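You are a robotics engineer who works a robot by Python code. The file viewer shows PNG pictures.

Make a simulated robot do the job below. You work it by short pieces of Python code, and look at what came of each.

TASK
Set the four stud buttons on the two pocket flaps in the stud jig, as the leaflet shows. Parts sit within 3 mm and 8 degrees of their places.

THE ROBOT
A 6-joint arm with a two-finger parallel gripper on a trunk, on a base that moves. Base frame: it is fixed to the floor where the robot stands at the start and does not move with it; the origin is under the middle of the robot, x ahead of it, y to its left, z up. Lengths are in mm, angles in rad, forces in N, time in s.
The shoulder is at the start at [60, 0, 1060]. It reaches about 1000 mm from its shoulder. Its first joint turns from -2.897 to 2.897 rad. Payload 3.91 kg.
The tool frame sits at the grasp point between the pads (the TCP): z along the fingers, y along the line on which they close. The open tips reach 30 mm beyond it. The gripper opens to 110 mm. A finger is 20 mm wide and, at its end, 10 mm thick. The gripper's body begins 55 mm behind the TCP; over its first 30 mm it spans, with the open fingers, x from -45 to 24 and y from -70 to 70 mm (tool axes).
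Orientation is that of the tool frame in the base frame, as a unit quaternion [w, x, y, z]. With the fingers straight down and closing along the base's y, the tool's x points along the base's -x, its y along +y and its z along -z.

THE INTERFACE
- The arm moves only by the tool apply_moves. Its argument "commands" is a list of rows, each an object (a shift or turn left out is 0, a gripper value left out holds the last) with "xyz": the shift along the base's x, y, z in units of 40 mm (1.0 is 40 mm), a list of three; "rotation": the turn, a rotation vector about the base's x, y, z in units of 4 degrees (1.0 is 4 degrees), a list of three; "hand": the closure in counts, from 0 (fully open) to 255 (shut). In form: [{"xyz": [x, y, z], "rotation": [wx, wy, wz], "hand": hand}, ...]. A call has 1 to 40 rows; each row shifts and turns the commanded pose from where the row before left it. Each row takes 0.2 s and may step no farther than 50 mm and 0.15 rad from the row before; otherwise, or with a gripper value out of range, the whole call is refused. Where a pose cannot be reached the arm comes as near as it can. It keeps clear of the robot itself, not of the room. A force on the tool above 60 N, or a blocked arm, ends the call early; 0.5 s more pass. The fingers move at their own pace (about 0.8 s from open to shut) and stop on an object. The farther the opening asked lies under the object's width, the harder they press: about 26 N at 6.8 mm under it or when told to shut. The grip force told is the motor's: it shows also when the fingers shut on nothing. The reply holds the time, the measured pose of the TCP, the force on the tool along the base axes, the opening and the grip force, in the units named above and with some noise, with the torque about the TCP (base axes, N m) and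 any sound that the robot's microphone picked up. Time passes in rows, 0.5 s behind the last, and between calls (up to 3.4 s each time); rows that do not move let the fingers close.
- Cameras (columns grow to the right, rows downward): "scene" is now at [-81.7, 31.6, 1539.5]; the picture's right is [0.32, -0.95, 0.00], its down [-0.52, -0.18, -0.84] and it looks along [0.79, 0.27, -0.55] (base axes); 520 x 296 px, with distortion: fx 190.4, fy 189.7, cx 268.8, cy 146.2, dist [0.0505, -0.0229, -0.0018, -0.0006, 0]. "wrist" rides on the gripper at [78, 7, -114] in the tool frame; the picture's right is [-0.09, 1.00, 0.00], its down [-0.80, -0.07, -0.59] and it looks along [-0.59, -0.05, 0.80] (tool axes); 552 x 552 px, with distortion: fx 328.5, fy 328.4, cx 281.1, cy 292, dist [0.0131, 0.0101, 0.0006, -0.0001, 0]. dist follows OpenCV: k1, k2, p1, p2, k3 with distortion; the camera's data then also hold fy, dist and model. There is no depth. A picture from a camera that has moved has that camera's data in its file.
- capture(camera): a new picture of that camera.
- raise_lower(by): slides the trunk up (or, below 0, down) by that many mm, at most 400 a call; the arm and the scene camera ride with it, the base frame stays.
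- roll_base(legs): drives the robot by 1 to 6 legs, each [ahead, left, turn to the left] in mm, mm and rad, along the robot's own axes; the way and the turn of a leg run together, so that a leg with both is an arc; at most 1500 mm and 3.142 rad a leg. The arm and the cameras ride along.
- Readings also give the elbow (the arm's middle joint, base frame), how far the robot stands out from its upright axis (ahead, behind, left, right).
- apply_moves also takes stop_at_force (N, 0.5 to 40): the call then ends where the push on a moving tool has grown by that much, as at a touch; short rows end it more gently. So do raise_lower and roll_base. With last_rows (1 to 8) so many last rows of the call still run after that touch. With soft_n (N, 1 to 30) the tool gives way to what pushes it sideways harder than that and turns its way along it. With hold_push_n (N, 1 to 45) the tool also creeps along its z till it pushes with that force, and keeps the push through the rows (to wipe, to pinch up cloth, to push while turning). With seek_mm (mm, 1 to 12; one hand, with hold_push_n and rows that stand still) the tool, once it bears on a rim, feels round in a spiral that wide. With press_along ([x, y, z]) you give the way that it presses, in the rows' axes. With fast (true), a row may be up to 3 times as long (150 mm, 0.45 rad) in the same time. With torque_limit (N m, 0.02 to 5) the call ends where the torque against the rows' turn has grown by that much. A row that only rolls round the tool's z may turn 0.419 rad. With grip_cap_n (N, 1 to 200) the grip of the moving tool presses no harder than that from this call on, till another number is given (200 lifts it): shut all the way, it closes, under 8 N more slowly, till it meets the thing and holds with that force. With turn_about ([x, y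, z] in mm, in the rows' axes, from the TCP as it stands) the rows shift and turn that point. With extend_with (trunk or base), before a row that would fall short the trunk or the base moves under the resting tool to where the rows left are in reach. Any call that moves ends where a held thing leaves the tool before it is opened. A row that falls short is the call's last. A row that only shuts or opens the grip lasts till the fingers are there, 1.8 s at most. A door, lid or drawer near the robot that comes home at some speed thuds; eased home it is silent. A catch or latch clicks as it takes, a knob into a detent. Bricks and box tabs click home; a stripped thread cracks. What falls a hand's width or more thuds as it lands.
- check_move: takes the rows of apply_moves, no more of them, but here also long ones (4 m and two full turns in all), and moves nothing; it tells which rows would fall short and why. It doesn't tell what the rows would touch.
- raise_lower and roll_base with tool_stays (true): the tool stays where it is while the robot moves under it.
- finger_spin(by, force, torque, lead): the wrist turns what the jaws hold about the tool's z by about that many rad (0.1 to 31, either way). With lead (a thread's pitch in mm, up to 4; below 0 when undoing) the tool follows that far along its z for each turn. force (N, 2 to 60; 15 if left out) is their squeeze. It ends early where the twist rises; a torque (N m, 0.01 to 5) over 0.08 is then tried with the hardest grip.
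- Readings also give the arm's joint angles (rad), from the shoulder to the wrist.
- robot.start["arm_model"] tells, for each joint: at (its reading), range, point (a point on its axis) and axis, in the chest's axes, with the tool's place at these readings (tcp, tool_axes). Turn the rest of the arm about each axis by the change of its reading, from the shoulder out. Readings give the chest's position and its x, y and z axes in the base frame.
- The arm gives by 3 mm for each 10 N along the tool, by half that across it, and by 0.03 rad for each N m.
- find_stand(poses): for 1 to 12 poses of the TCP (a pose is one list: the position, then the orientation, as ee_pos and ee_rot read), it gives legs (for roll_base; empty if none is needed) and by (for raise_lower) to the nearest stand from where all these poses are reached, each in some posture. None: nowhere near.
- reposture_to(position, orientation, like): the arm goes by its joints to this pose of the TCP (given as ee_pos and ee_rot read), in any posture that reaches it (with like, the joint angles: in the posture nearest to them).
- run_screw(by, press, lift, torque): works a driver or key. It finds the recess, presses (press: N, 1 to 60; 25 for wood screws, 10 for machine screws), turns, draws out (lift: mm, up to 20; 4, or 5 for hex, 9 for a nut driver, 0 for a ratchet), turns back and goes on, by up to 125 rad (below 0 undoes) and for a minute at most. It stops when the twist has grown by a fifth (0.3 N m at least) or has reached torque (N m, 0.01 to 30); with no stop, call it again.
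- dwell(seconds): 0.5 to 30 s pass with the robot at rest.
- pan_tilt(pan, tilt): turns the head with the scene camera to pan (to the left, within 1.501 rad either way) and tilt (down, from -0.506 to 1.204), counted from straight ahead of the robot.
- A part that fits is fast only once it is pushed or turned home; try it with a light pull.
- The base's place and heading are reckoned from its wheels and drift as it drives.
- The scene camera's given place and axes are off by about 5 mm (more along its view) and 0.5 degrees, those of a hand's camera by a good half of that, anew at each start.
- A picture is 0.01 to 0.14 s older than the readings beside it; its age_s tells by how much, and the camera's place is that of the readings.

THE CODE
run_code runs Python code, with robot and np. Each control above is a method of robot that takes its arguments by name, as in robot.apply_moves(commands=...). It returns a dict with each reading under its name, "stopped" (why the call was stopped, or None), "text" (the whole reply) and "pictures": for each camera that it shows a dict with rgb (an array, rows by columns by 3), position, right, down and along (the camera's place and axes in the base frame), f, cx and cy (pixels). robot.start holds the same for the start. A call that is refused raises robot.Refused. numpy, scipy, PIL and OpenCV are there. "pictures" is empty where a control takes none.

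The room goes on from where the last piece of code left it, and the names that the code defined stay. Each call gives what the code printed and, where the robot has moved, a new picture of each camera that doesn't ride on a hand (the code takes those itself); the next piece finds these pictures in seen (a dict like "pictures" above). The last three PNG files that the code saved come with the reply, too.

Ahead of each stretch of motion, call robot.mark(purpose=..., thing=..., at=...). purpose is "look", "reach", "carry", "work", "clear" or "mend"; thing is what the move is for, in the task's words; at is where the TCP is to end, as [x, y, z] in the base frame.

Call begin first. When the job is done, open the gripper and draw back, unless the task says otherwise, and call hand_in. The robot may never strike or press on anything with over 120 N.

Request:
begin()

```text
The code runs in /workdir/runs/start0.
t: 0.0
ee_pos: [474.4, 366.2, 1113.2]
ee_rot: [0.0, 0.0, 1.0, -0.001]
wrist_force: [0.9, 0.1, -1.9]
moment: [0.04, -0.01, -0.02]
opening: 110.1
grasp_force: 0.1
joint angles: [-0.843, 0.607, 0.0, 1.164, 0.0, 1.37, 0.843]
elbow: [196.6, 154.1, 1440.6]
trunk travel left (down, up): [-475.0, 65.0]
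robot x, y, heading: [1.0, 1.7, -0.003]
stands out: [524.0, 280.0, 461.0, 280.0]
chest position: [0.9, 1.9, 1060.5]
chest axes: [[1.0, 0.0, -0.0008], [0.0, 1.0, -0.0013], [0.0008, 0.0013, 1.0]]
head pan, tilt: [0.328, 0.579]
at 0 s; pictures: scene
```

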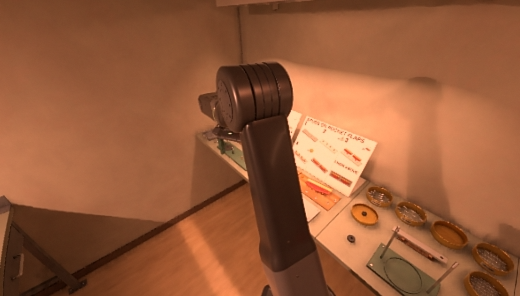

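```python
from PIL import Image
import cv2, json
def save(p,name,scale=1,crop=None):
    im=Image.fromarray(np.asarray(p['rgb']).astype(np.uint8))
    if crop: im=im.crop(crop)
    if scale!=1: im=im.resize((int(im.width*scale),int(im.height*scale)),Image.LANCZOS)
    im.save(name)
print({k:v for k,v in robot.start.items() if k!='pictures'})
w=robot.capture(camera='wrist')
print(w.keys()); print(w['text'])
pw=w['pictures']['wrist']
print({k:v for k,v in pw.items() if k!='rgb'})
save(pw,'w0.png',2)
s=robot.capture(camera='scene')
ps=s['pictures']['scene']
print({k:v for k,v in ps.items() if k!='rgb'})
save(ps,'s0.png',3)
```

```text
{'stopped': None, 'text': 't: 0.0\nee_pos: [474.4, 366.2, 1113.2]\nee_rot: [0.0, 0.0, 1.0, -0.001]\nwrist_force: [0.9, 0.1, -1.9]\nmoment: [0.04, -0.01, -0.02]\nopening: 110.1\ngrasp_force: 0.1\njoint angles: [-0.843, 0.607, 0.0, 1.164, 0.0, 1.37, 0.843]\nelbow: [196.6, 154.1, 1440.6]\ntrunk travel left (down, up): [-475.0, 65.0]\nrobot x, y, heading: [1.0, 1.7, -0.003]\nstands out: [524.0, 280.0, 461.0, 280.0]\nchest position: [0.9, 1.9, 1060.5]\nchest axes: [[1.0, 0.0, -0.0008], [0.0, 1.0, -0.0013], [0.0008, 0.0013, 1.0]]\nhead pan, tilt: [0.328, 0.579]', 't': 0.0, 'ee_pos': [474.4, 366.2, 1113.2], 'ee_rot': [0.0, 0.0, 1.0, -0.001], 'wrist_force': [0.9, 0.1, -1.9], 'moment': [0.04, -0.01, -0.02], 'opening': 110.1, 'grasp_force': 0.1, 'joint angles': [-0.843, 0.607, 0.0, 1.164, 0.0, 1.37, 0.843], 'elbow': [196.6, 154.1, 1440.6], 'trunk travel left (down, up)': [-475.0, 65.0], 'robot x, y, heading': [1.0, 1.7, -0.003], 'stands out': [524.0, 280.0, 461.0, 280.0], 'chest position': [0.9, 1.9, 1060.5], 'chest axes': [[1.0, 0.0, -0.0008], [0.0, 1.0, -0.0013], [0.0008, 0.0013, 1.0]], 'head pan, tilt': [0.328, 0.579], 'arm_model': {'at': [-0.8423,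 0.60703, 0.0, 1.16431, 0.00017, 1.36991, 0.8423], 'range': [[-2.86234, 2.86234], [-1.46608, 2.05949], [0.0, 0.0], [0.03491, 2.6529], [-2.86234, 2.86234], [-2.00713, 2.00713], [-3.00197, 3.00197]], 'point': [[59.3, -1.2, -179.8], [59.2, -1.4, 0.2], [108.1, 53.4, 106.2], [194.9, 150.5, 382.2], [263.5, 227.4, 310.4], [471.8, 363.1, 261.9], [471.8, 363.2, 191.9]], 'axis': [[0.0008, 0.0013, -1.0], [-0.7461, 0.6658, 0.0003], [0.0, 0.0, 0.0], [-0.7461, 0.6658, 0.0003], [0.6526, 0.7314, -0.1978], [-0.7461, 0.6658, 0.0005], [0.0008, 0.0016, -1.0]], 'slides': [False, False, False, False, False, False, False], 'tcp': [472.0, 363.4, 56.9], 'tool_axes': [[-1.0, 0.0, -0.0008], [0.0, 1.0, 0.0016], [0.0008, 0.0016, -1.0]]}}
dict_keys(['stopped', 'text', 'taken', 'pictures'])
taken
{'position': array([ 397.4,  373.2, 1230.3]), 'right': array([ 0.0885,  0.9961, -0.0015]), 'down': array([ 0.8013, -0.0703,  0.5941]), 'along': array([ 0.5917, -0.0537, -0.8044]), 'f': 328.5, 'cx': 281.1, 'cy': 292.0, 'fy': 328.4, 'dist': array([ 0.0131,  0.0101,  0.0006, -0.0001,  0.    ]), 'model': 'radial', 'age_s': 0.029}
{'position': array([ -81.7,   31.6, 1539.5]), 'right': array([ 0.3217, -0.9468,  0.001 ]), 'down': array([-0.5197, -0.1775, -0.8357]), 'along': array([ 0.7915,  0.2683, -0.5492]), 'f': 190.4, 'cx': 268.8, 'cy': 146.2, 'fy': 189.7, 'dist': array([ 0.0505, -0.0229, -0.0018, -0.0006,  0.    ]), 'model': 'radial', 'age_s': 0.018}
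at 0 s; pictures: w0.png, s0.png
```

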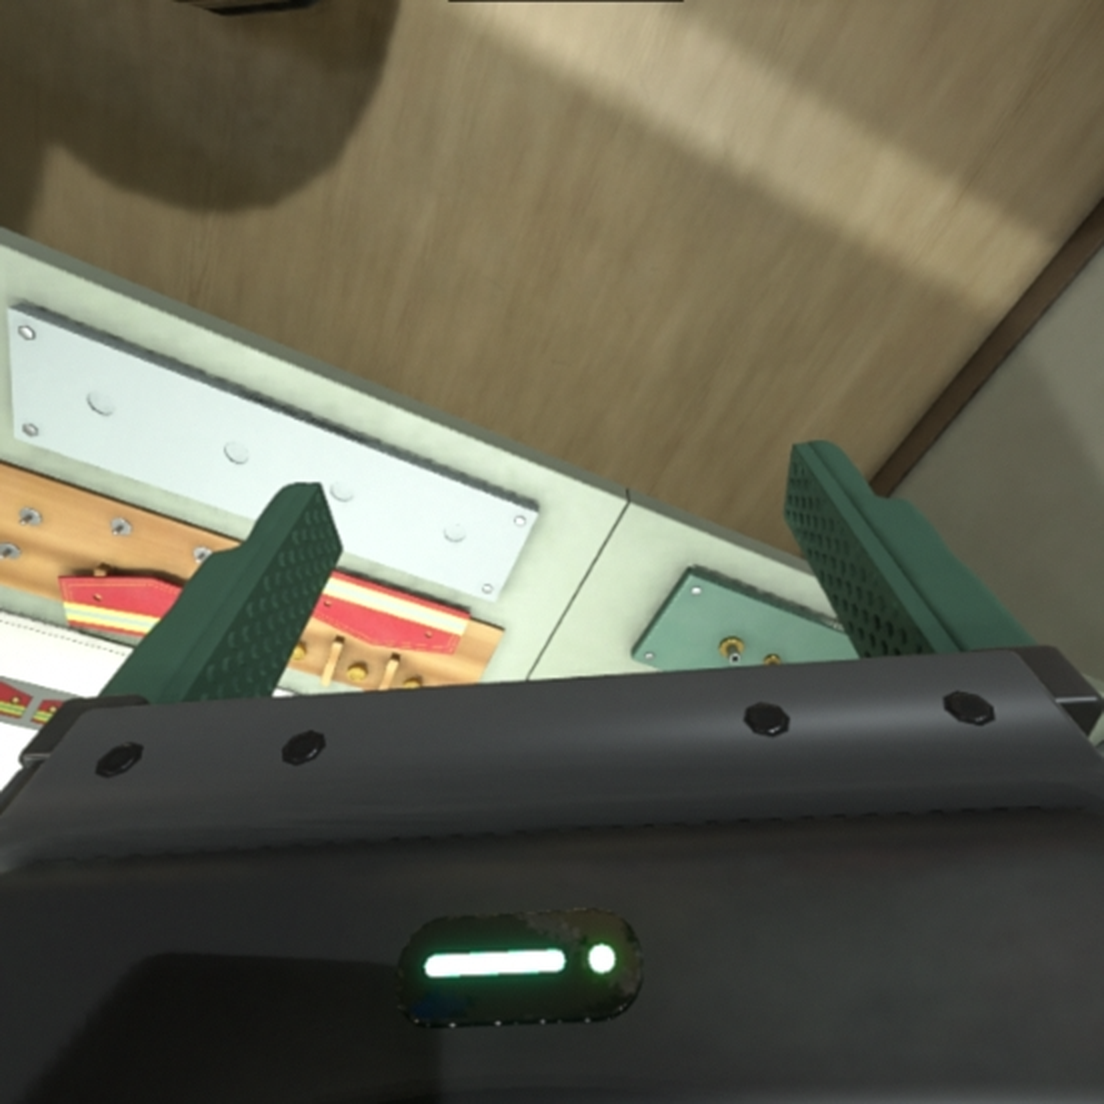

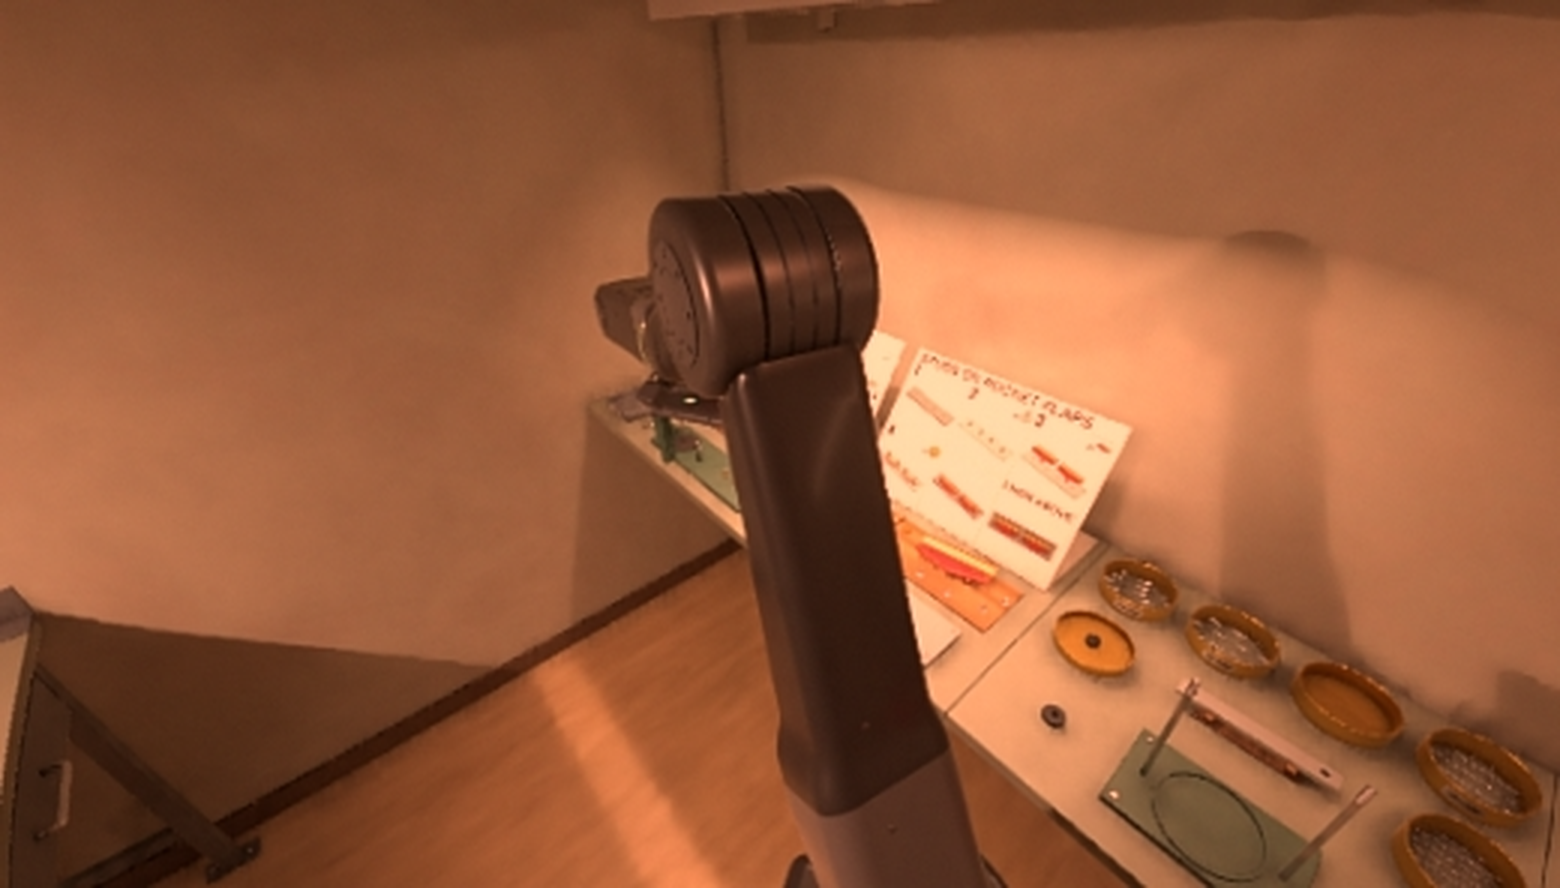

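```python
from scipy.spatial.transform import Rotation as Rot
def K(p): return np.array([[p['f'],0,p['cx']],[0,p.get('fy',p['f']),p['cy']],[0,0,1.]])
def Rc(p): return np.array([p['right'],p['down'],p['along']],float).T
def ray(p,u,v):
    n=cv2.undistortPoints(np.array([[[u,v]]],float),K(p),np.array(p['dist'],float))[0,0]
    d=Rc(p)@np.array([n[0],n[1],1.]); return np.array(p['position'],float),d/np.linalg.norm(d)
def onz(p,u,v,z):
    o,d=ray(p,u,v); return o+d*(z-o[2])/d[2]
def proj(p,X):
    X=np.atleast_2d(np.array(X,float)); c=(X-np.array(p['position']))@Rc(p)
    uv,_=cv2.projectPoints(c,np.zeros(3),np.zeros(3),K(p),np.array(p['dist'],float)); return uv[:,0]
def tri(obs):
    A=np.zeros((3,3));b=np.zeros(3);rs=[]
    for p,u,v in obs:
        o,d=ray(p,u,v);M=np.eye(3)-np.outer(d,d);A+=M;b+=M@o;rs.append((o,M))
    X=np.linalg.solve(A,b); return X,[float(np.linalg.norm(M@(X-o))) for o,M in rs]
print(tri([(pw,7.5,219),(ps,319.7,211.5)]))
save(ps,'s0c.png',8,(270,100,400,240))
save(pw,'w0c.png',4,(0,130,290,370))
```

```text
(array([546.47387181, -10.81726407, 802.27562149]), [8.958731234816549, 8.958731234816556])
at 0 s; pictures: s0c.png, w0c.png
```

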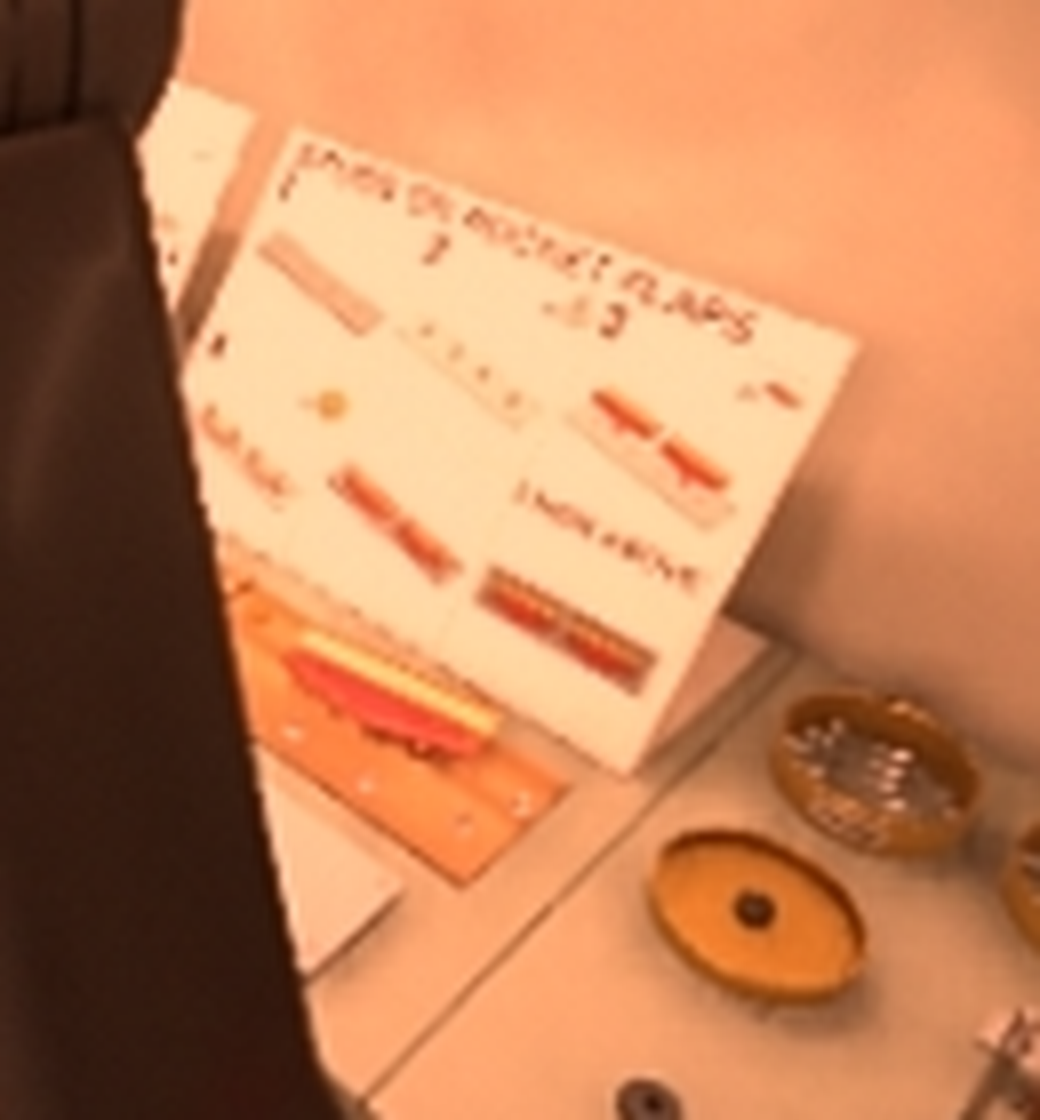

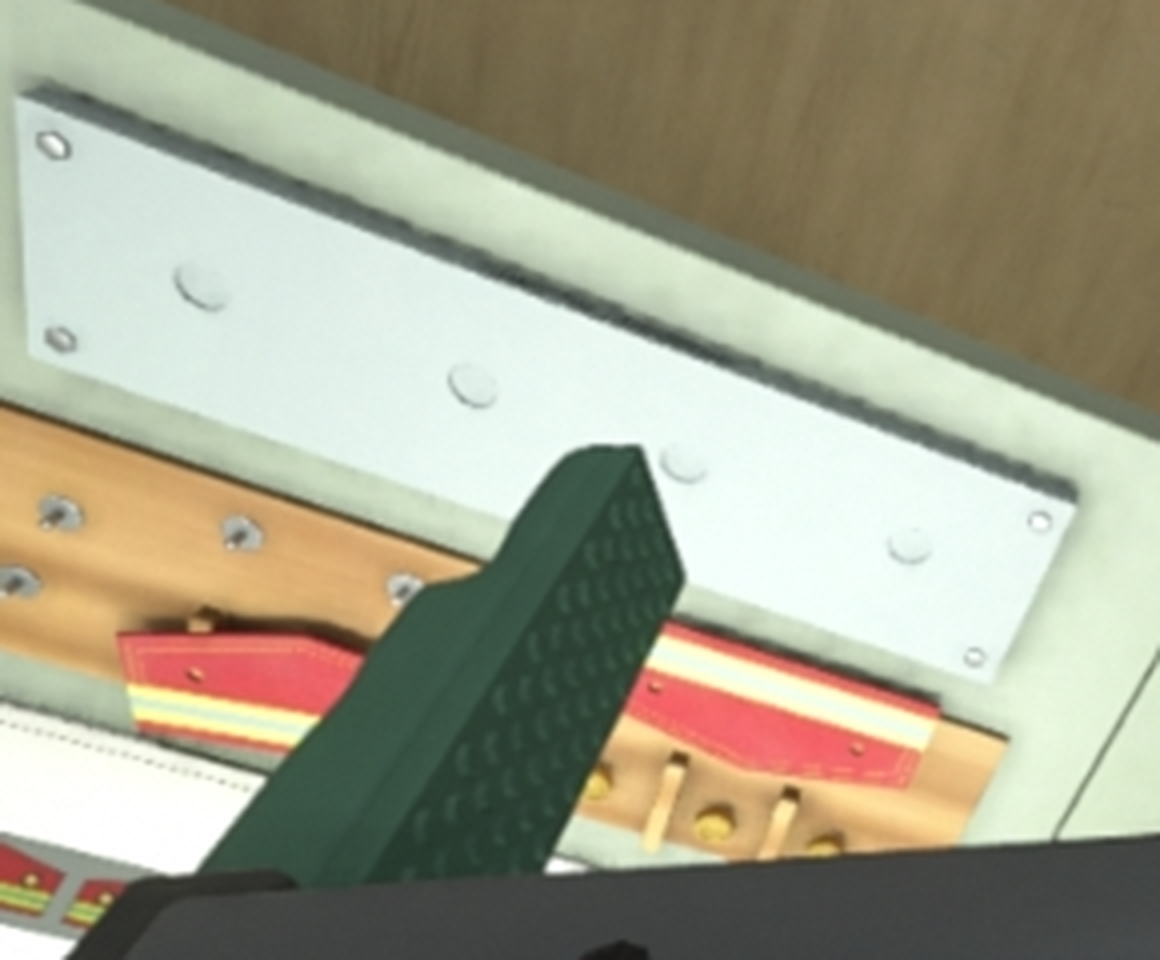

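```python
np.set_printoptions(precision=1,suppress=True,linewidth=150)
def c4(u,v): return (u/4-0.375,130+v/4-0.375)
for z in (790,810,830):
  print(z)
  for n,(u,v) in dict(c1=(15,95),c2=(1078,503),c3=(993,683),c4=(28,355),s1=(202,286),s2=(472,385),s3=(684,462),s4=(909,546),t1=(60,513),t2=(241,533),t3=(405,588),t4=(15,582),b=(714,823),e1=(60,0),e2=(1160,440)).items():
    print(n,onz(pw,*c4(u,v),z),end='; ')
  print()
  def c8(u,v): return (270+u/8-0.44,100+v/8-0.44)
  for n,(u,v) in dict(lb=(630,778),board1=(465,887),board2=(570,788),plate=(403,888),t1=(463,826),t2=(522,802),t3=(366,784),t4=(294,733),wall=(720,605)).items():
    print(n,onz(ps,*c8(u,v),z),end='; ')
  print()
print(tri([(pw,*c4(60,513)),(ps,*c8(366,784))]),tri([(pw,*c4(60,513)),(ps,*c8(463,826))]))
print(tri([(pw,*c4(241,533)),(ps,*c8(294,733))]),tri([(pw,*c4(241,533)),(ps,*c8(366,784))]))
print(tri([(pw,*c4(405,588)),(ps,*c8(294,733))]))
print(tri([(pw,*c4(15,582)),(ps,*c8(522,802))]))
```

```text
790
c1 [475.3  16.1 790. ]; c2 [649.8 331.6 790. ]; c3 [734. 286. 790.]; c4 [558.3 -31.1 790. ]; s1 [538.8  41.7 790. ]; s2 [582.1 118.9 790. ]; s3 [619.3 185.9 790. ]; s4 [663.3 263.2 790. ]; t1 [620.7 -56.8 790. ]; t2 [635.    6.4 790. ]; t3 [665.3  58.5 790. ]; t4 [649.4 -91.9 790. ]; b [803.7 145.9 790. ]; e1 [450.6  45.5 790. ]; e2 [625.7 365.1 790. ]; 
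lb [ 684.4 -134.4  790. ]; board1 [564.4 -42.5 790. ]; board2 [663.3 -99.  790. ]; plate [551.7  -8.2 790. ]; t1 [610.3 -38.  790. ]; t2 [641.7 -71.1 790. ]; t3 [624.5  22.1 790. ]; t4 [652.9  72.1 790. ]; wall [ 877.5 -196.6  790. ]; 
810
c1 [471.8  32.3 810. ]; c2 [638.4 333.5 810. ]; c3 [718.7 290.  810. ]; c4 [550.9 -12.7 810. ]; s1 [532.4  56.7 810. ]; s2 [573.7 130.4 810. ]; s3 [609.2 194.4 810. ]; s4 [651.3 268.2 810. ]; t1 [610.5 -37.3 810. ]; t2 [624.2  23.1 810. ]; t3 [653.2  72.8 810. ]; t4 [637.9 -70.8 810. ]; b [785.2 156.2 810. ]; e1 [448.2  60.4 810. ]; e2 [615.3 365.4 810. ]; 
lb [ 663.9 -129.9  810. ]; board1 [547.2 -40.5 810. ]; board2 [643.5 -95.5 810. ]; plate [534.8  -7.2 810. ]; t1 [591.9 -36.2 810. ]; t2 [622.4 -68.4 810. ]; t3 [605.7  22.4 810. ]; t4 [633.3  71.1 810. ]; wall [ 851.9 -190.5  810. ]; 
830
c1 [468.2  48.5 830. ]; c2 [626.9 335.4 830. ]; c3 [703.4 294.  830. ]; c4 [543.6   5.6 830. ]; s1 [526.   71.8 830. ]; s2 [565.3 142.  830. ]; s3 [599.1 202.9 830. ]; s4 [639.2 273.2 830. ]; t1 [600.4 -17.7 830. ]; t2 [613.4  39.8 830. ]; t3 [641.   87.1 830. ]; t4 [626.5 -49.6 830. ]; b [766.8 166.5 830. ]; e1 [445.7  75.3 830. ]; e2 [604.9 365.8 830. ]; 
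lb [ 643.5 -125.5  830. ]; board1 [529.9 -38.5 830. ]; board2 [623.6 -92.  830. ]; plate [517.9  -6.1 830. ]; t1 [573.4 -34.3 830. ]; t2 [603.1 -65.7 830. ]; t3 [586.8  22.7 830. ]; t4 [613.7  70.  830. ]; wall [ 826.3 -184.4  830. ]; 
(array([575.3,  19.5, 857.5]), [10.957672367452286, 10.95767236745223]) (array([608.3, -39.5, 801.3]), [6.527601464825901, 6.527601464825786])
(array([593.5,  67. , 857.4]), [5.0276580974754905, 5.027658097475307]) (array([623.2,  20.1, 799.9]), [6.220196137790224, 6.2201961377901345])
(array([653.1,  69.8, 798.5]), [6.504486659634736, 6.504486659634973])
(array([635.4, -71.3, 804.2]), [5.525828709252017, 5.52582870925209])
at 0 s; pictures: none, as the robot has not moved
```

```python
yaw=np.radians(-29.0)
U=np.array([np.cos(yaw),np.sin(yaw),0]);V=np.array([-np.sin(yaw),np.cos(yaw),0]);Z=np.array([0,0,1.])
def uvz(X): X=np.array(X,float); return np.array([X@U,X@V,X[2]])
def W(u,v,z): return u*U+v*V+z*Z
lb=onz(ps,*c8(630,778),795); print('lb',uvz(lb))
o,d=ray(ps,*c8(862,343)); t=((lb-o)@V)/(d@V); tr=o+t*d; print('tr',uvz(tr))
n=np.cross(tr-lb,V); n/=np.linalg.norm(n)
o,d=ray(ps,*c8(296,126)); tl=o+d*((lb-o)@n)/(d@n); print('tl',uvz(tl), uvz(n)*100)
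for nme,(u,v) in dict(s1=(202,286),s2=(472,385),s3=(684,462),s4=(909,546),t1=(60,513),t2=(241,533),t3=(405,588),t4=(15,582),b=(714,823),e1=(60,0),e2=(1160,440)).items():
    print(nme,uvz(onz(pw,*c4(u,v),800)))
R0=np.array([[-1,0,0],[0,1,0],[0,0,-1.]])
def Rtool(yaw_deg,tilt_deg=0):
    return Rot.from_euler('z',yaw_deg,degrees=True).as_matrix()@Rot.from_euler('y',-tilt_deg,degrees=True).as_matrix()@R0
def q2R(q): return Rot.from_quat([q[1],q[2],q[3],q[0]]).as_matrix()
Rs=q2R(robot.start['ee_rot']); 
camR_t=Rs.T@Rc(pw); camP_t=Rs.T@(pw['position']-np.array(robot.start['ee_pos'])); print(camP_t); print(np.round(camR_t,3).tolist())
def fakecam(P,R):
    p=dict(pw); C=R@camR_t; p.update(position=P+R@camP_t,right=C[:,0],down=C[:,1],along=C[:,2]); return p
bl=lb+(tl-tr)
for P,tilt in [(W(570,365,985),22),(W(560,365,1000),25),(W(550,365,980),30),(W(580,365,1020),15),(W(580,365,1000),20)]:
    P=P.copy(); 
    P=W(uvz(P)[0],(uvz(lb)[1]+uvz(tl)[1])/2,P[2])
    fc=fakecam(P,Rtool(-29,tilt)); print(uvz(P),tilt,proj(fc,[lb,bl,tr,tl,W(560,230,800)]).round().tolist())
```

```text
lb [658.7 212.8 795. ]
tr [ 806.8  212.8 1056.6]
tl [ 807.7  630.2 1058.1] [-87.    0.   49.3]
s1 [444.6 302.7 800. ]
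s2 [445.  389.2 800. ]
s3 [445.  464.1 800. ]
s4 [446.1 551.1 800. ]
t1 [561.2 257.3 800. ]
t2 [543.5 318.2 800. ]
t3 [544.8 377.  800. ]
t4 [602.4 240.9 800. ]
b [621.6 517.3 800. ]
e1 [367.4 264.1 800. ]
e2 [365.6 620.3 800. ]
[  77.     6.8 -117.1]
[[-0.088, -0.801, -0.592], [0.996, -0.071, -0.052], [-0.0, -0.594, 0.805]]
[570.  421.5 985. ] 22 [[71.0, 182.0], [510.0, 143.0], [84.0, 495.0], [544.0, 479.0], [2.0, 71.0]]
[ 560.   421.5 1000. ] 25 [[76.0, 168.0], [502.0, 130.0], [99.0, 462.0], [522.0, 445.0], [9.0, 60.0]]
[550.  421.5 980. ] 30 [[69.0, 171.0], [510.0, 131.0], [108.0, 460.0], [512.0, 443.0], [-8.0, 67.0]]
[ 580.   421.5 1020. ] 15 [[87.0, 180.0], [491.0, 144.0], [76.0, 485.0], [552.0, 468.0], [37.0, 73.0]]
[ 580.   421.5 1000. ] 20 [[72.0, 172.0], [506.0, 132.0], [78.0, 486.0], [549.0, 469.0], [7.0, 56.0]]
at 0 s; pictures: none, as the robot has not moved
```

```python
o,d=ray(ps,240,8); print('cabinet back edge',uvz(o+d*(840-o@U)/(d@U)))
last=dict(robot.start); LOG=[]; PICS={}
def pose(r=None):
    r=r or last; return np.array(r['ee_pos'],float),q2R(r['ee_rot'])
def brief(r):
    P,R=pose(r); 
    print('t',r['t'],'uvz',uvz(P),'F(uvz)',uvz(r['wrist_force']),'open',r['opening'],'grip',r['grasp_force'],'stopped',r['stopped'])
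    known=('t:','ee_pos','ee_rot','wrist_force','moment','opening','grasp_force','joint angles','elbow','trunk travel','robot x','stands out','chest','head pan')
    for l in r['text'].split('\n'):
        if not l.startswith(known): print('   >',l)
def do(rows,**k):
    global last
    r=robot.apply_moves(commands=rows,**k); last=r; LOG.append(r); brief(r); return r
def mkrows(Ps,Rs_,hands=None):
    rows=[]
    for i in range(1,len(Ps)):
        row=dict(xyz=((Ps[i]-Ps[i-1])/40).tolist(),rotation=(Rot.from_matrix(Rs_[i]@Rs_[i-1].T).as_rotvec(degrees=True)/4).tolist())
        if hands is not None and hands[i] is not None: row['hand']=hands[i]
        rows.append(row)
    return rows
def path(way,R1=None,step=38,rstep=0.12,hand=None,hand_at=0.0,rot=(0,1),nmin=2,start=None):
    """flowing path: Bezier with control points way[:-1], ends at way[-1]"""
    P0,Ra=start or pose(); R1=Ra if R1 is None else R1
    C=[P0]+[np.array(w,float) for w in way]
    from math import comb
    n=len(C)-1; ts=np.linspace(0,1,400)
    B=sum(comb(n,i)*((1-ts)**(n-i)*ts**i)[:,None]*C[i] for i in range(n+1))
    s=np.r_[0,np.cumsum(np.linalg.norm(np.diff(B,axis=0),axis=1))]; L=s[-1]
    rv=Rot.from_matrix(R1@Ra.T).as_rotvec()
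    for N in range(nmin,41):
        x=np.linspace(0,1,N+1); e=0.35*x+0.65*(0.5-0.5*np.cos(np.pi*x))
        Ps=np.array([[np.interp(ee*L,s,B[:,k]) for k in range(3)] for ee in e]) if L>1e-6 else np.tile(P0,(N+1,1))
        f=np.clip((e-rot[0])/(rot[1]-rot[0]),0,1)
        if np.linalg.norm(np.diff(Ps,axis=0),axis=1).max()<=step and np.diff(f).max()*np.linalg.norm(rv)<=rstep: break
    Rr=[Rot.from_rotvec(rv*ff).as_matrix()@Ra for ff in f]
    hands=[hand if (hand is not None and xx>hand_at) else None for xx in x]
    return mkrows(Ps,Rr,hands)
def shot(name,scale=2,flip=True):
    p=robot.capture(camera='wrist')['pictures']['wrist']; p=dict(p); p['P'],p['R']=pose(); p['open']=last['opening']; PICS[name]=p
    im=Image.fromarray(p['rgb'].astype(np.uint8)).resize((552*scale,552*scale),Image.LANCZOS)
    if flip: im=im.rotate(180)
    im.save(name+'.png'); return p
pw=dict(pw); pw['P'],pw['R']=pose(); PICS['w0']=pw
Pv=W(575,421,1100);Rv=Rtool(-29,33)
fc=fakecam(Pv,Rv); print(uvz(fc['position']),proj(fc,[lb,bl,tr,tl,W(560,230,800)]).round().tolist())
rows=path([Pv],Rv); print(len(rows)); print(robot.check_move(commands=rows)['text'])
```

```text
cabinet back edge [ 840.  1293.5 1597.8]
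[ 446.6  427.8 1156.3] [[66.0, 45.0], [495.0, -4.0], [115.0, 333.0], [486.0, 310.0], [-18.0, -113.0]]
14
every row is in reach
at 0 s; pictures: scene
```

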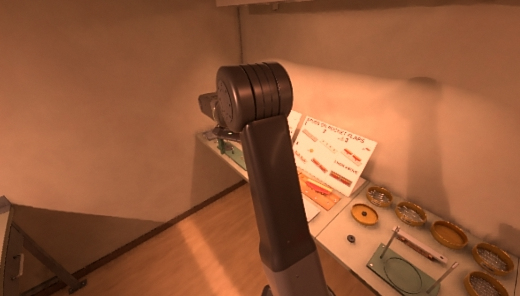

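```python
Pv=W(580,421,1115);Rv=Rtool(-29,32)
fc=fakecam(Pv,Rv); print(uvz(fc['position']),proj(fc,[lb,bl,tr,tl,W(560,230,800)]).round().tolist())
robot.mark(purpose='look',thing='leaflet',at=Pv.tolist())
r=do(path([Pv],Rv))
p=shot('w1',3)
print(p['R'].T@(p['position']-p['P']))
```

```text
[ 452.6  427.8 1173.5] [[68.0, 36.0], [491.0, -12.0], [115.0, 323.0], [485.0, 299.0], [-12.0, -124.0]]
t 4.0 uvz [ 580.  421. 1118.] F(uvz) [ 0.7 -0.1  0.4] open 110.1 grip 0.1 stopped None
   > joints allow a turn about the tool's z of: [1.92, -4.014]
[  76.3    6.2 -113.8]
at 4 s; pictures: scene, w1.png
```

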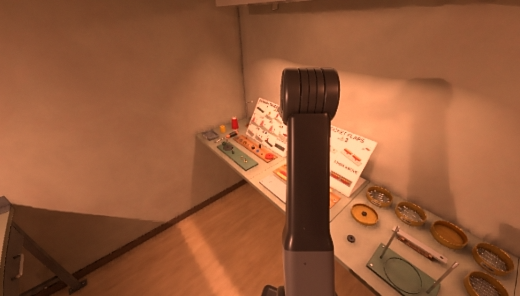

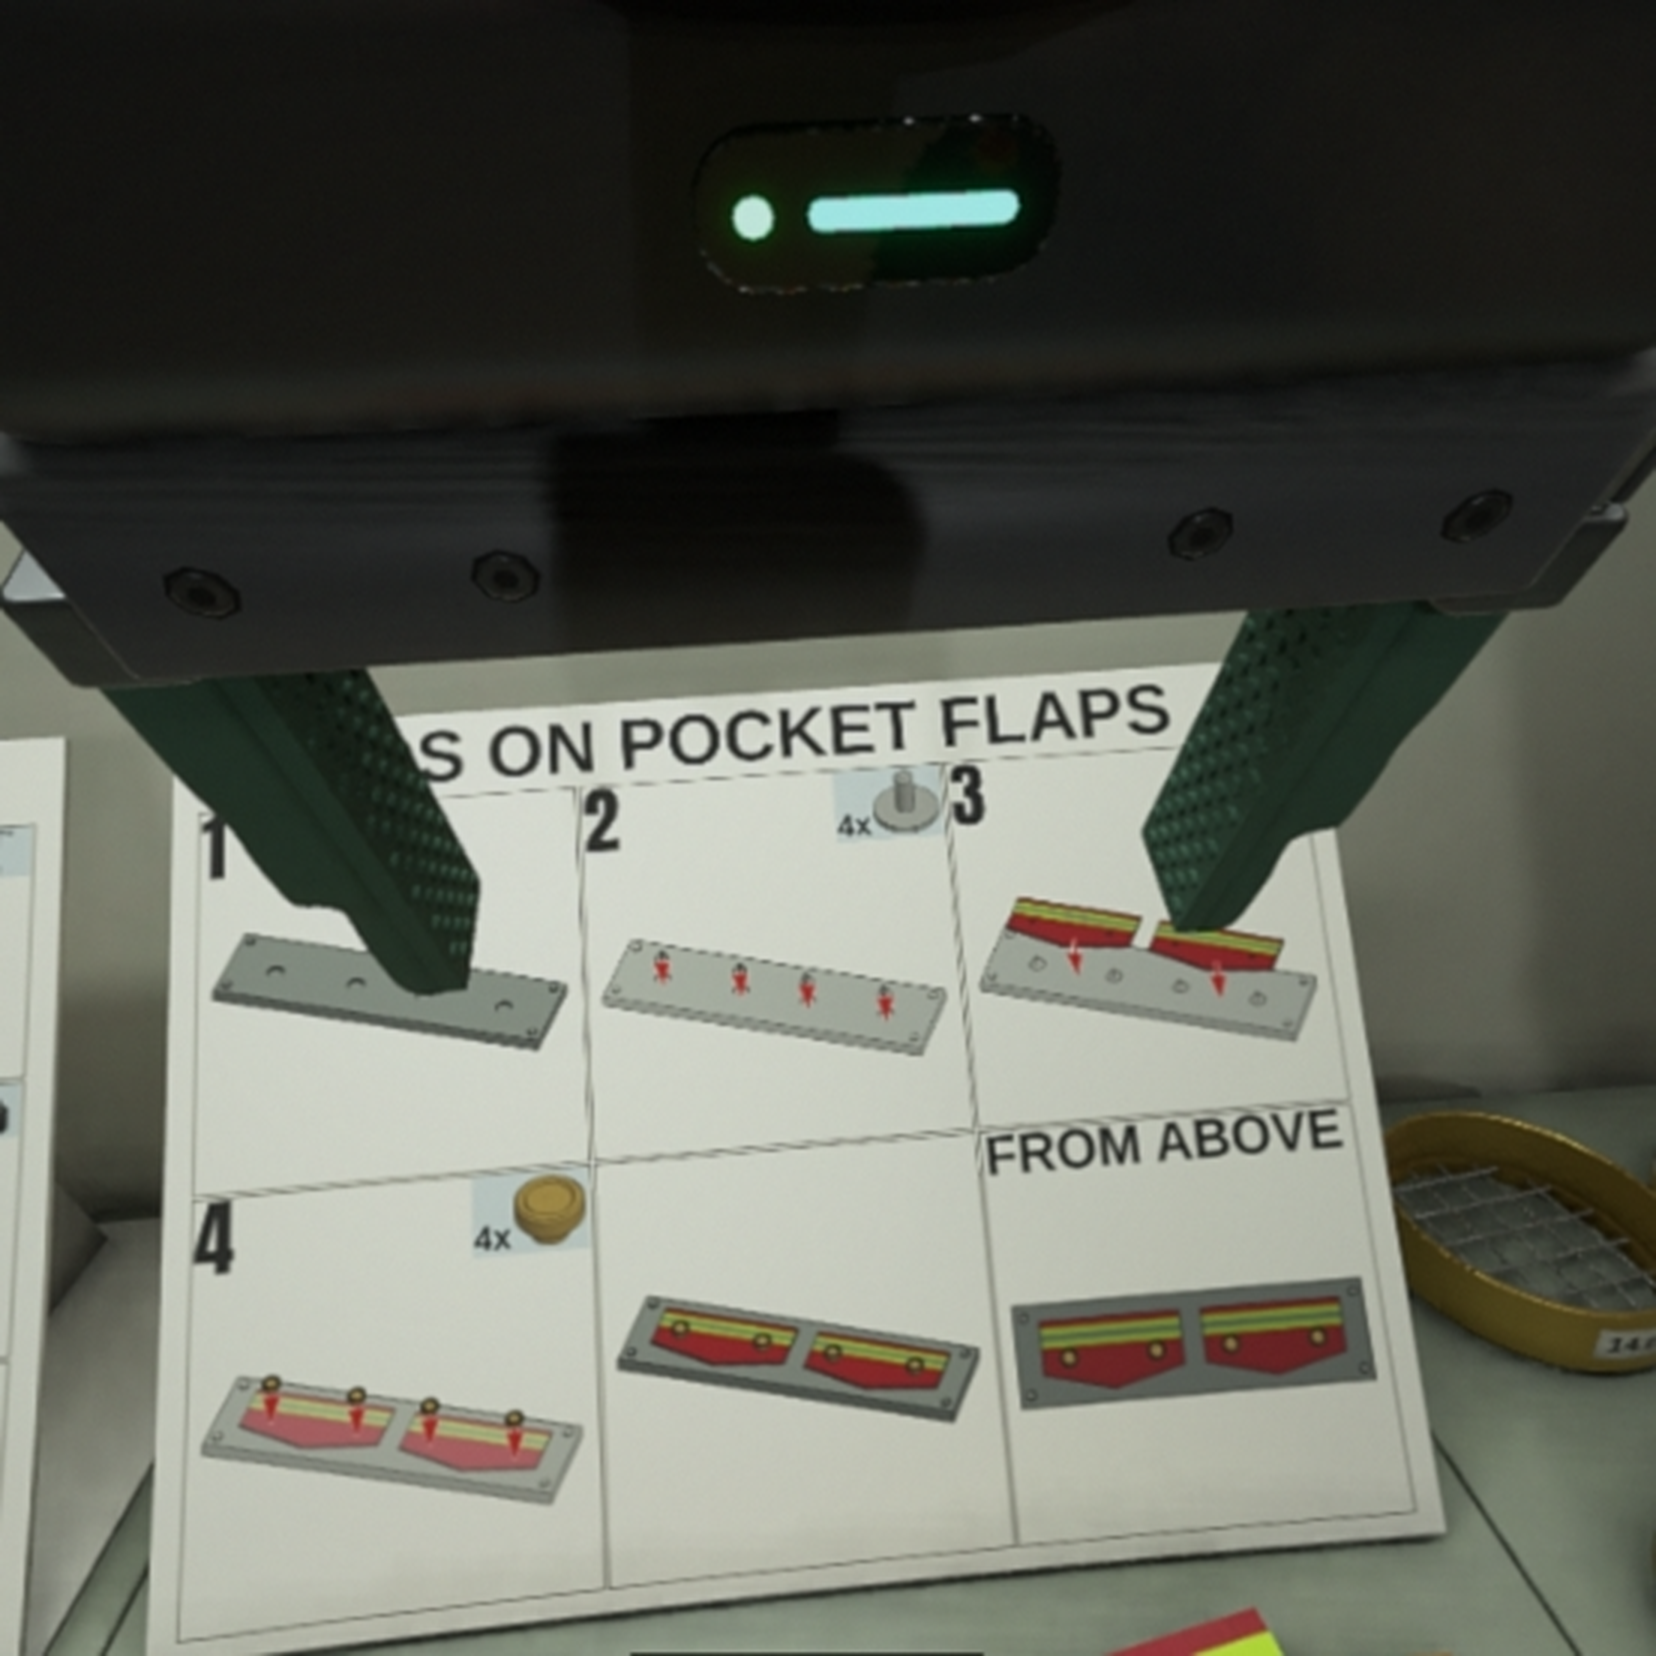

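```python
np.set_printoptions(precision=2,suppress=True,linewidth=150)
print(r['text'])
ims=[]
for i in range(6):
    c=robot.capture(camera='wrist'); q=c['pictures']['wrist']; ims.append(q['rgb'].astype(float)); print(q['position'],q['along'].tolist(),q['right'].tolist())
print(c['text'])
av=np.mean(ims,0)
im=Image.fromarray(av.astype(np.uint8)).rotate(180)
im.crop((195,245,465,385)).resize((1620,840),Image.LANCZOS).save('a.png')
im.crop((195,385,475,500)).resize((1680,690),Image.LANCZOS).save('b.png')
im.crop((55,385,205,510)).resize((1050,875),Image.LANCZOS).save('c.png')
print(np.round(p['R'].T@Rc(p),4).tolist()); print(np.round(camR_t,4).tolist())
```

```text
t: 4.0
ee_pos: [711.4, 87.0, 1118.0]
ee_rot: [0.266, 0.238, 0.932, -0.068]
wrist_force: [0.6, -0.4, 0.4]
moment: [-0.03, -0.01, 0.0]
opening: 110.1
grasp_force: 0.1
joint angles: [-0.342, 0.684, 0.0, 1.211, -0.517, 0.92, 1.091]
elbow: [277.6, 77.4, 1425.9]
joints allow a turn about the tool's z of: [1.92, -4.014]
trunk travel left (down, up): [-475.0, 65.0]
robot x, y, heading: [1.0, 1.7, -0.003]
stands out: [763.0, 280.0, 280.0, 280.0]
chest position: [1.4, 1.4, 1059.9]
chest axes: [[1.0, 0.0, -0.0013], [0.0, 1.0, -0.0005], [0.0013, 0.0005, 1.0]]
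head pan, tilt: [0.328, 0.579]
[ 604.8  152.3 1174.4] [0.788, -0.491, -0.3715] [0.5444, 0.8375, 0.0479]
[ 604.8  152.3 1174.4] [0.788, -0.491, -0.3715] [0.5444, 0.8375, 0.0479]
[ 604.8  152.3 1174.4] [0.788, -0.491, -0.3715] [0.5444, 0.8375, 0.0479]
[ 604.8  152.3 1174.4] [0.788, -0.491, -0.3715] [0.5444, 0.8375, 0.0479]
[ 604.8  152.3 1174.4] [0.788, -0.491, -0.3715] [0.5444, 0.8375, 0.0479]
[ 604.8  152.3 1174.4] [0.788, -0.491, -0.3715] [0.5444, 0.8375, 0.0479]
taken
[[-0.09, -0.8015, -0.5912], [0.996, -0.0727, -0.053], [-0.0006, -0.5936, 0.8048]]
[[-0.0885, -0.8013, -0.5917], [0.9961, -0.0715, -0.0521], [-0.0005, -0.594, 0.8045]]
at 4 s; pictures: a.png, b.png, c.png
```

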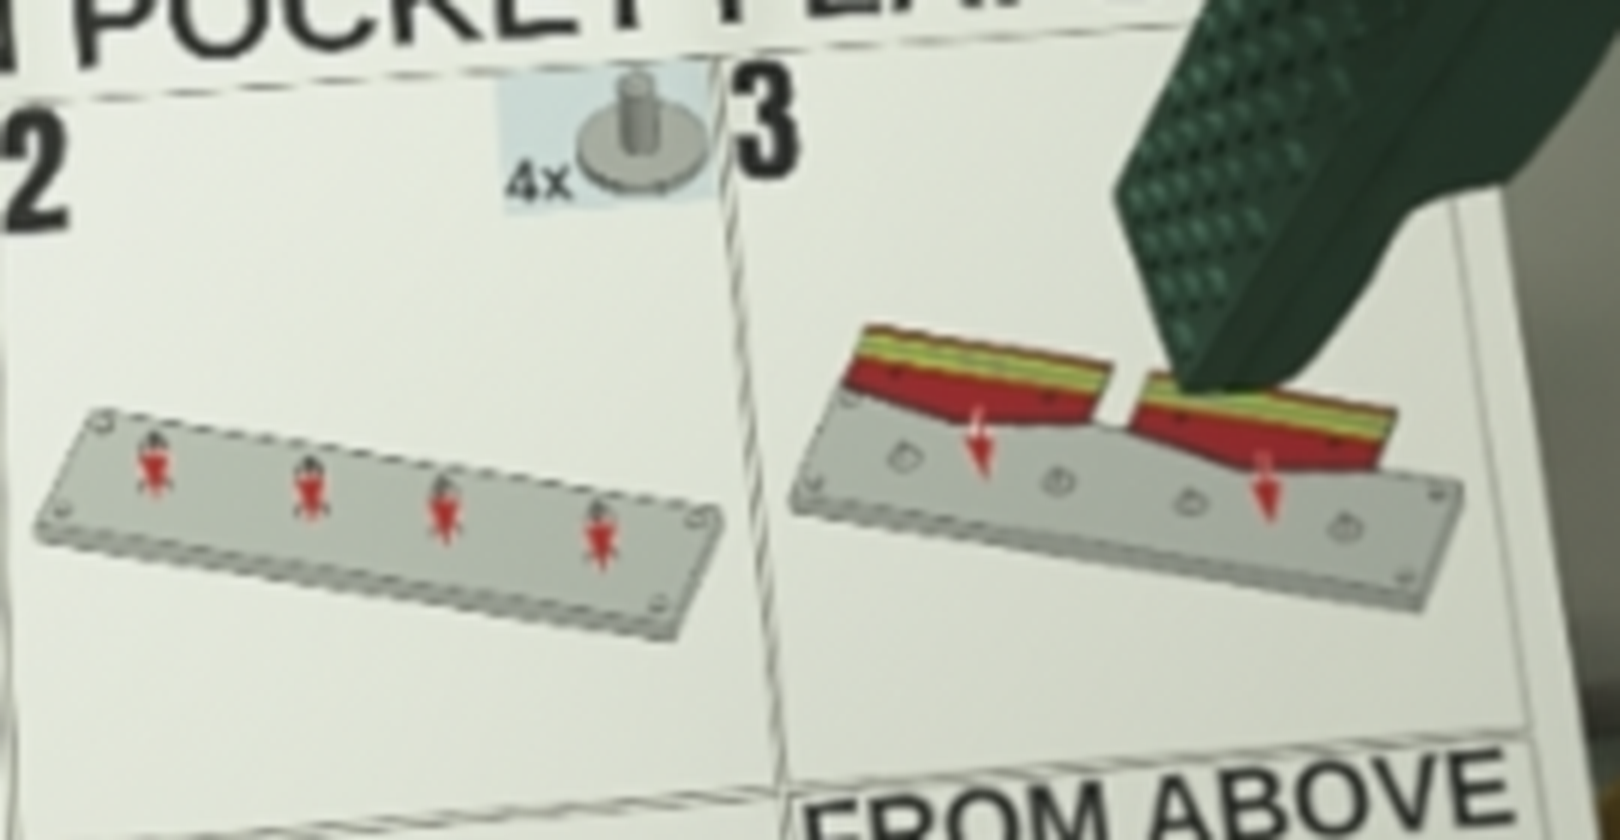

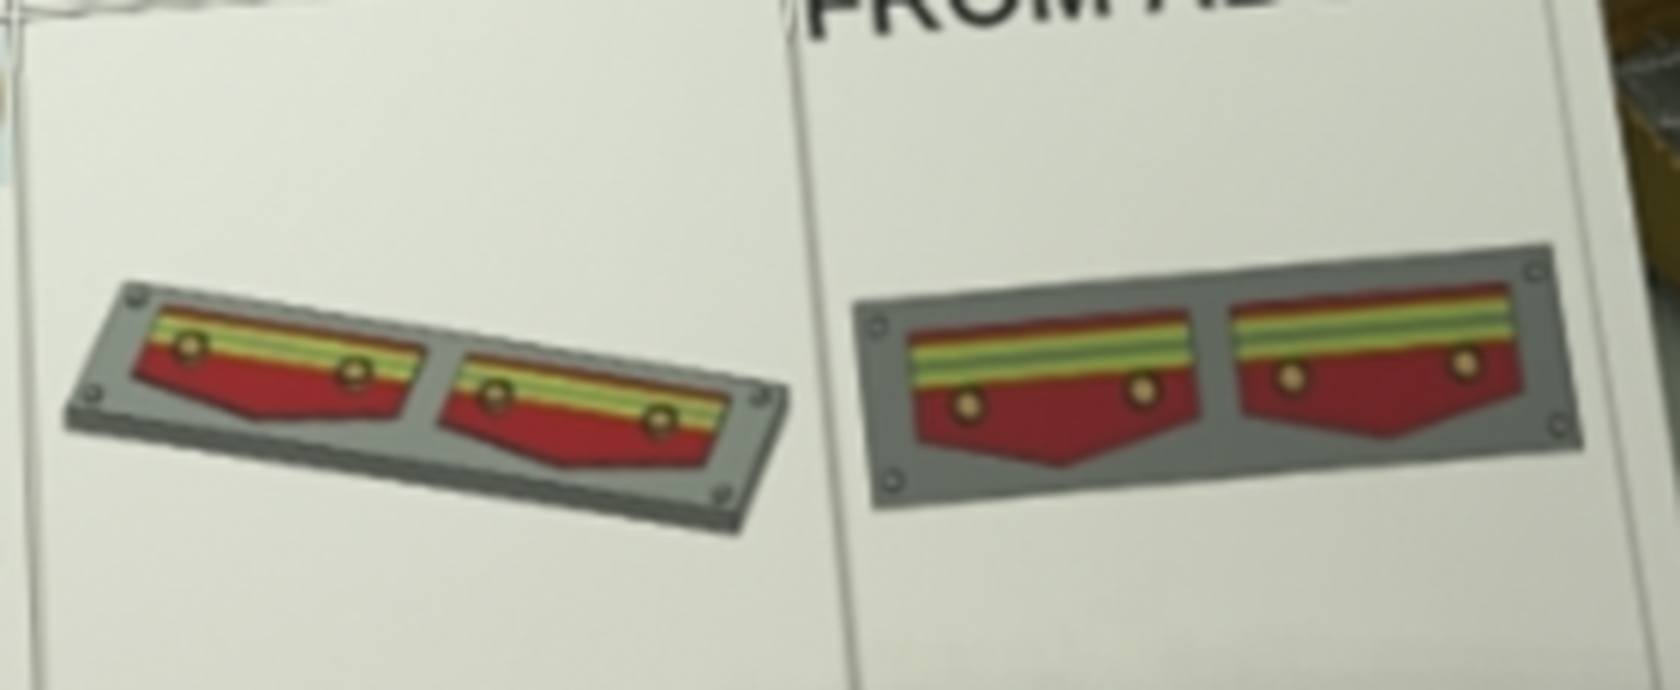

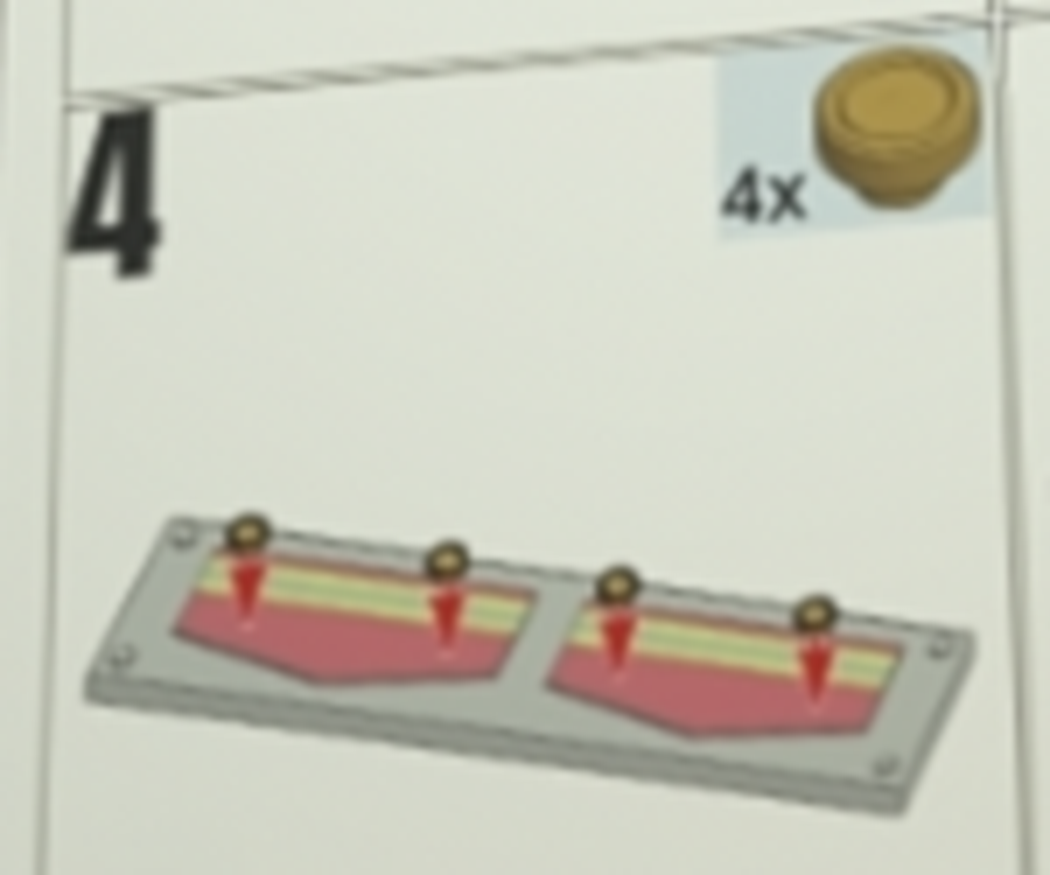

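```python
def cnt(op): return int(round(np.clip(255*(1-op/110.),0,255)))
Rd=Rtool(-29,0)
Pv=W(512,405,985)
robot.mark(purpose='reach',thing='first tack (stud)',at=Pv.tolist())
r=do(path([Pv],Rd,hand=cnt(22)))
p=shot('w2',3)
print(p['R'].T@(p['position']-p['P']))
```

```text
t 5.8 uvz [510.56 403.98 984.9 ] F(uvz) [0.06 0.72 0.8 ] open 22.0 grip 0.0 stopped None
   > joints allow a turn about the tool's z of: [2.094, -3.665]
[  78.41    6.74 -114.15]
at 6 s; pictures: scene, w2.png
```

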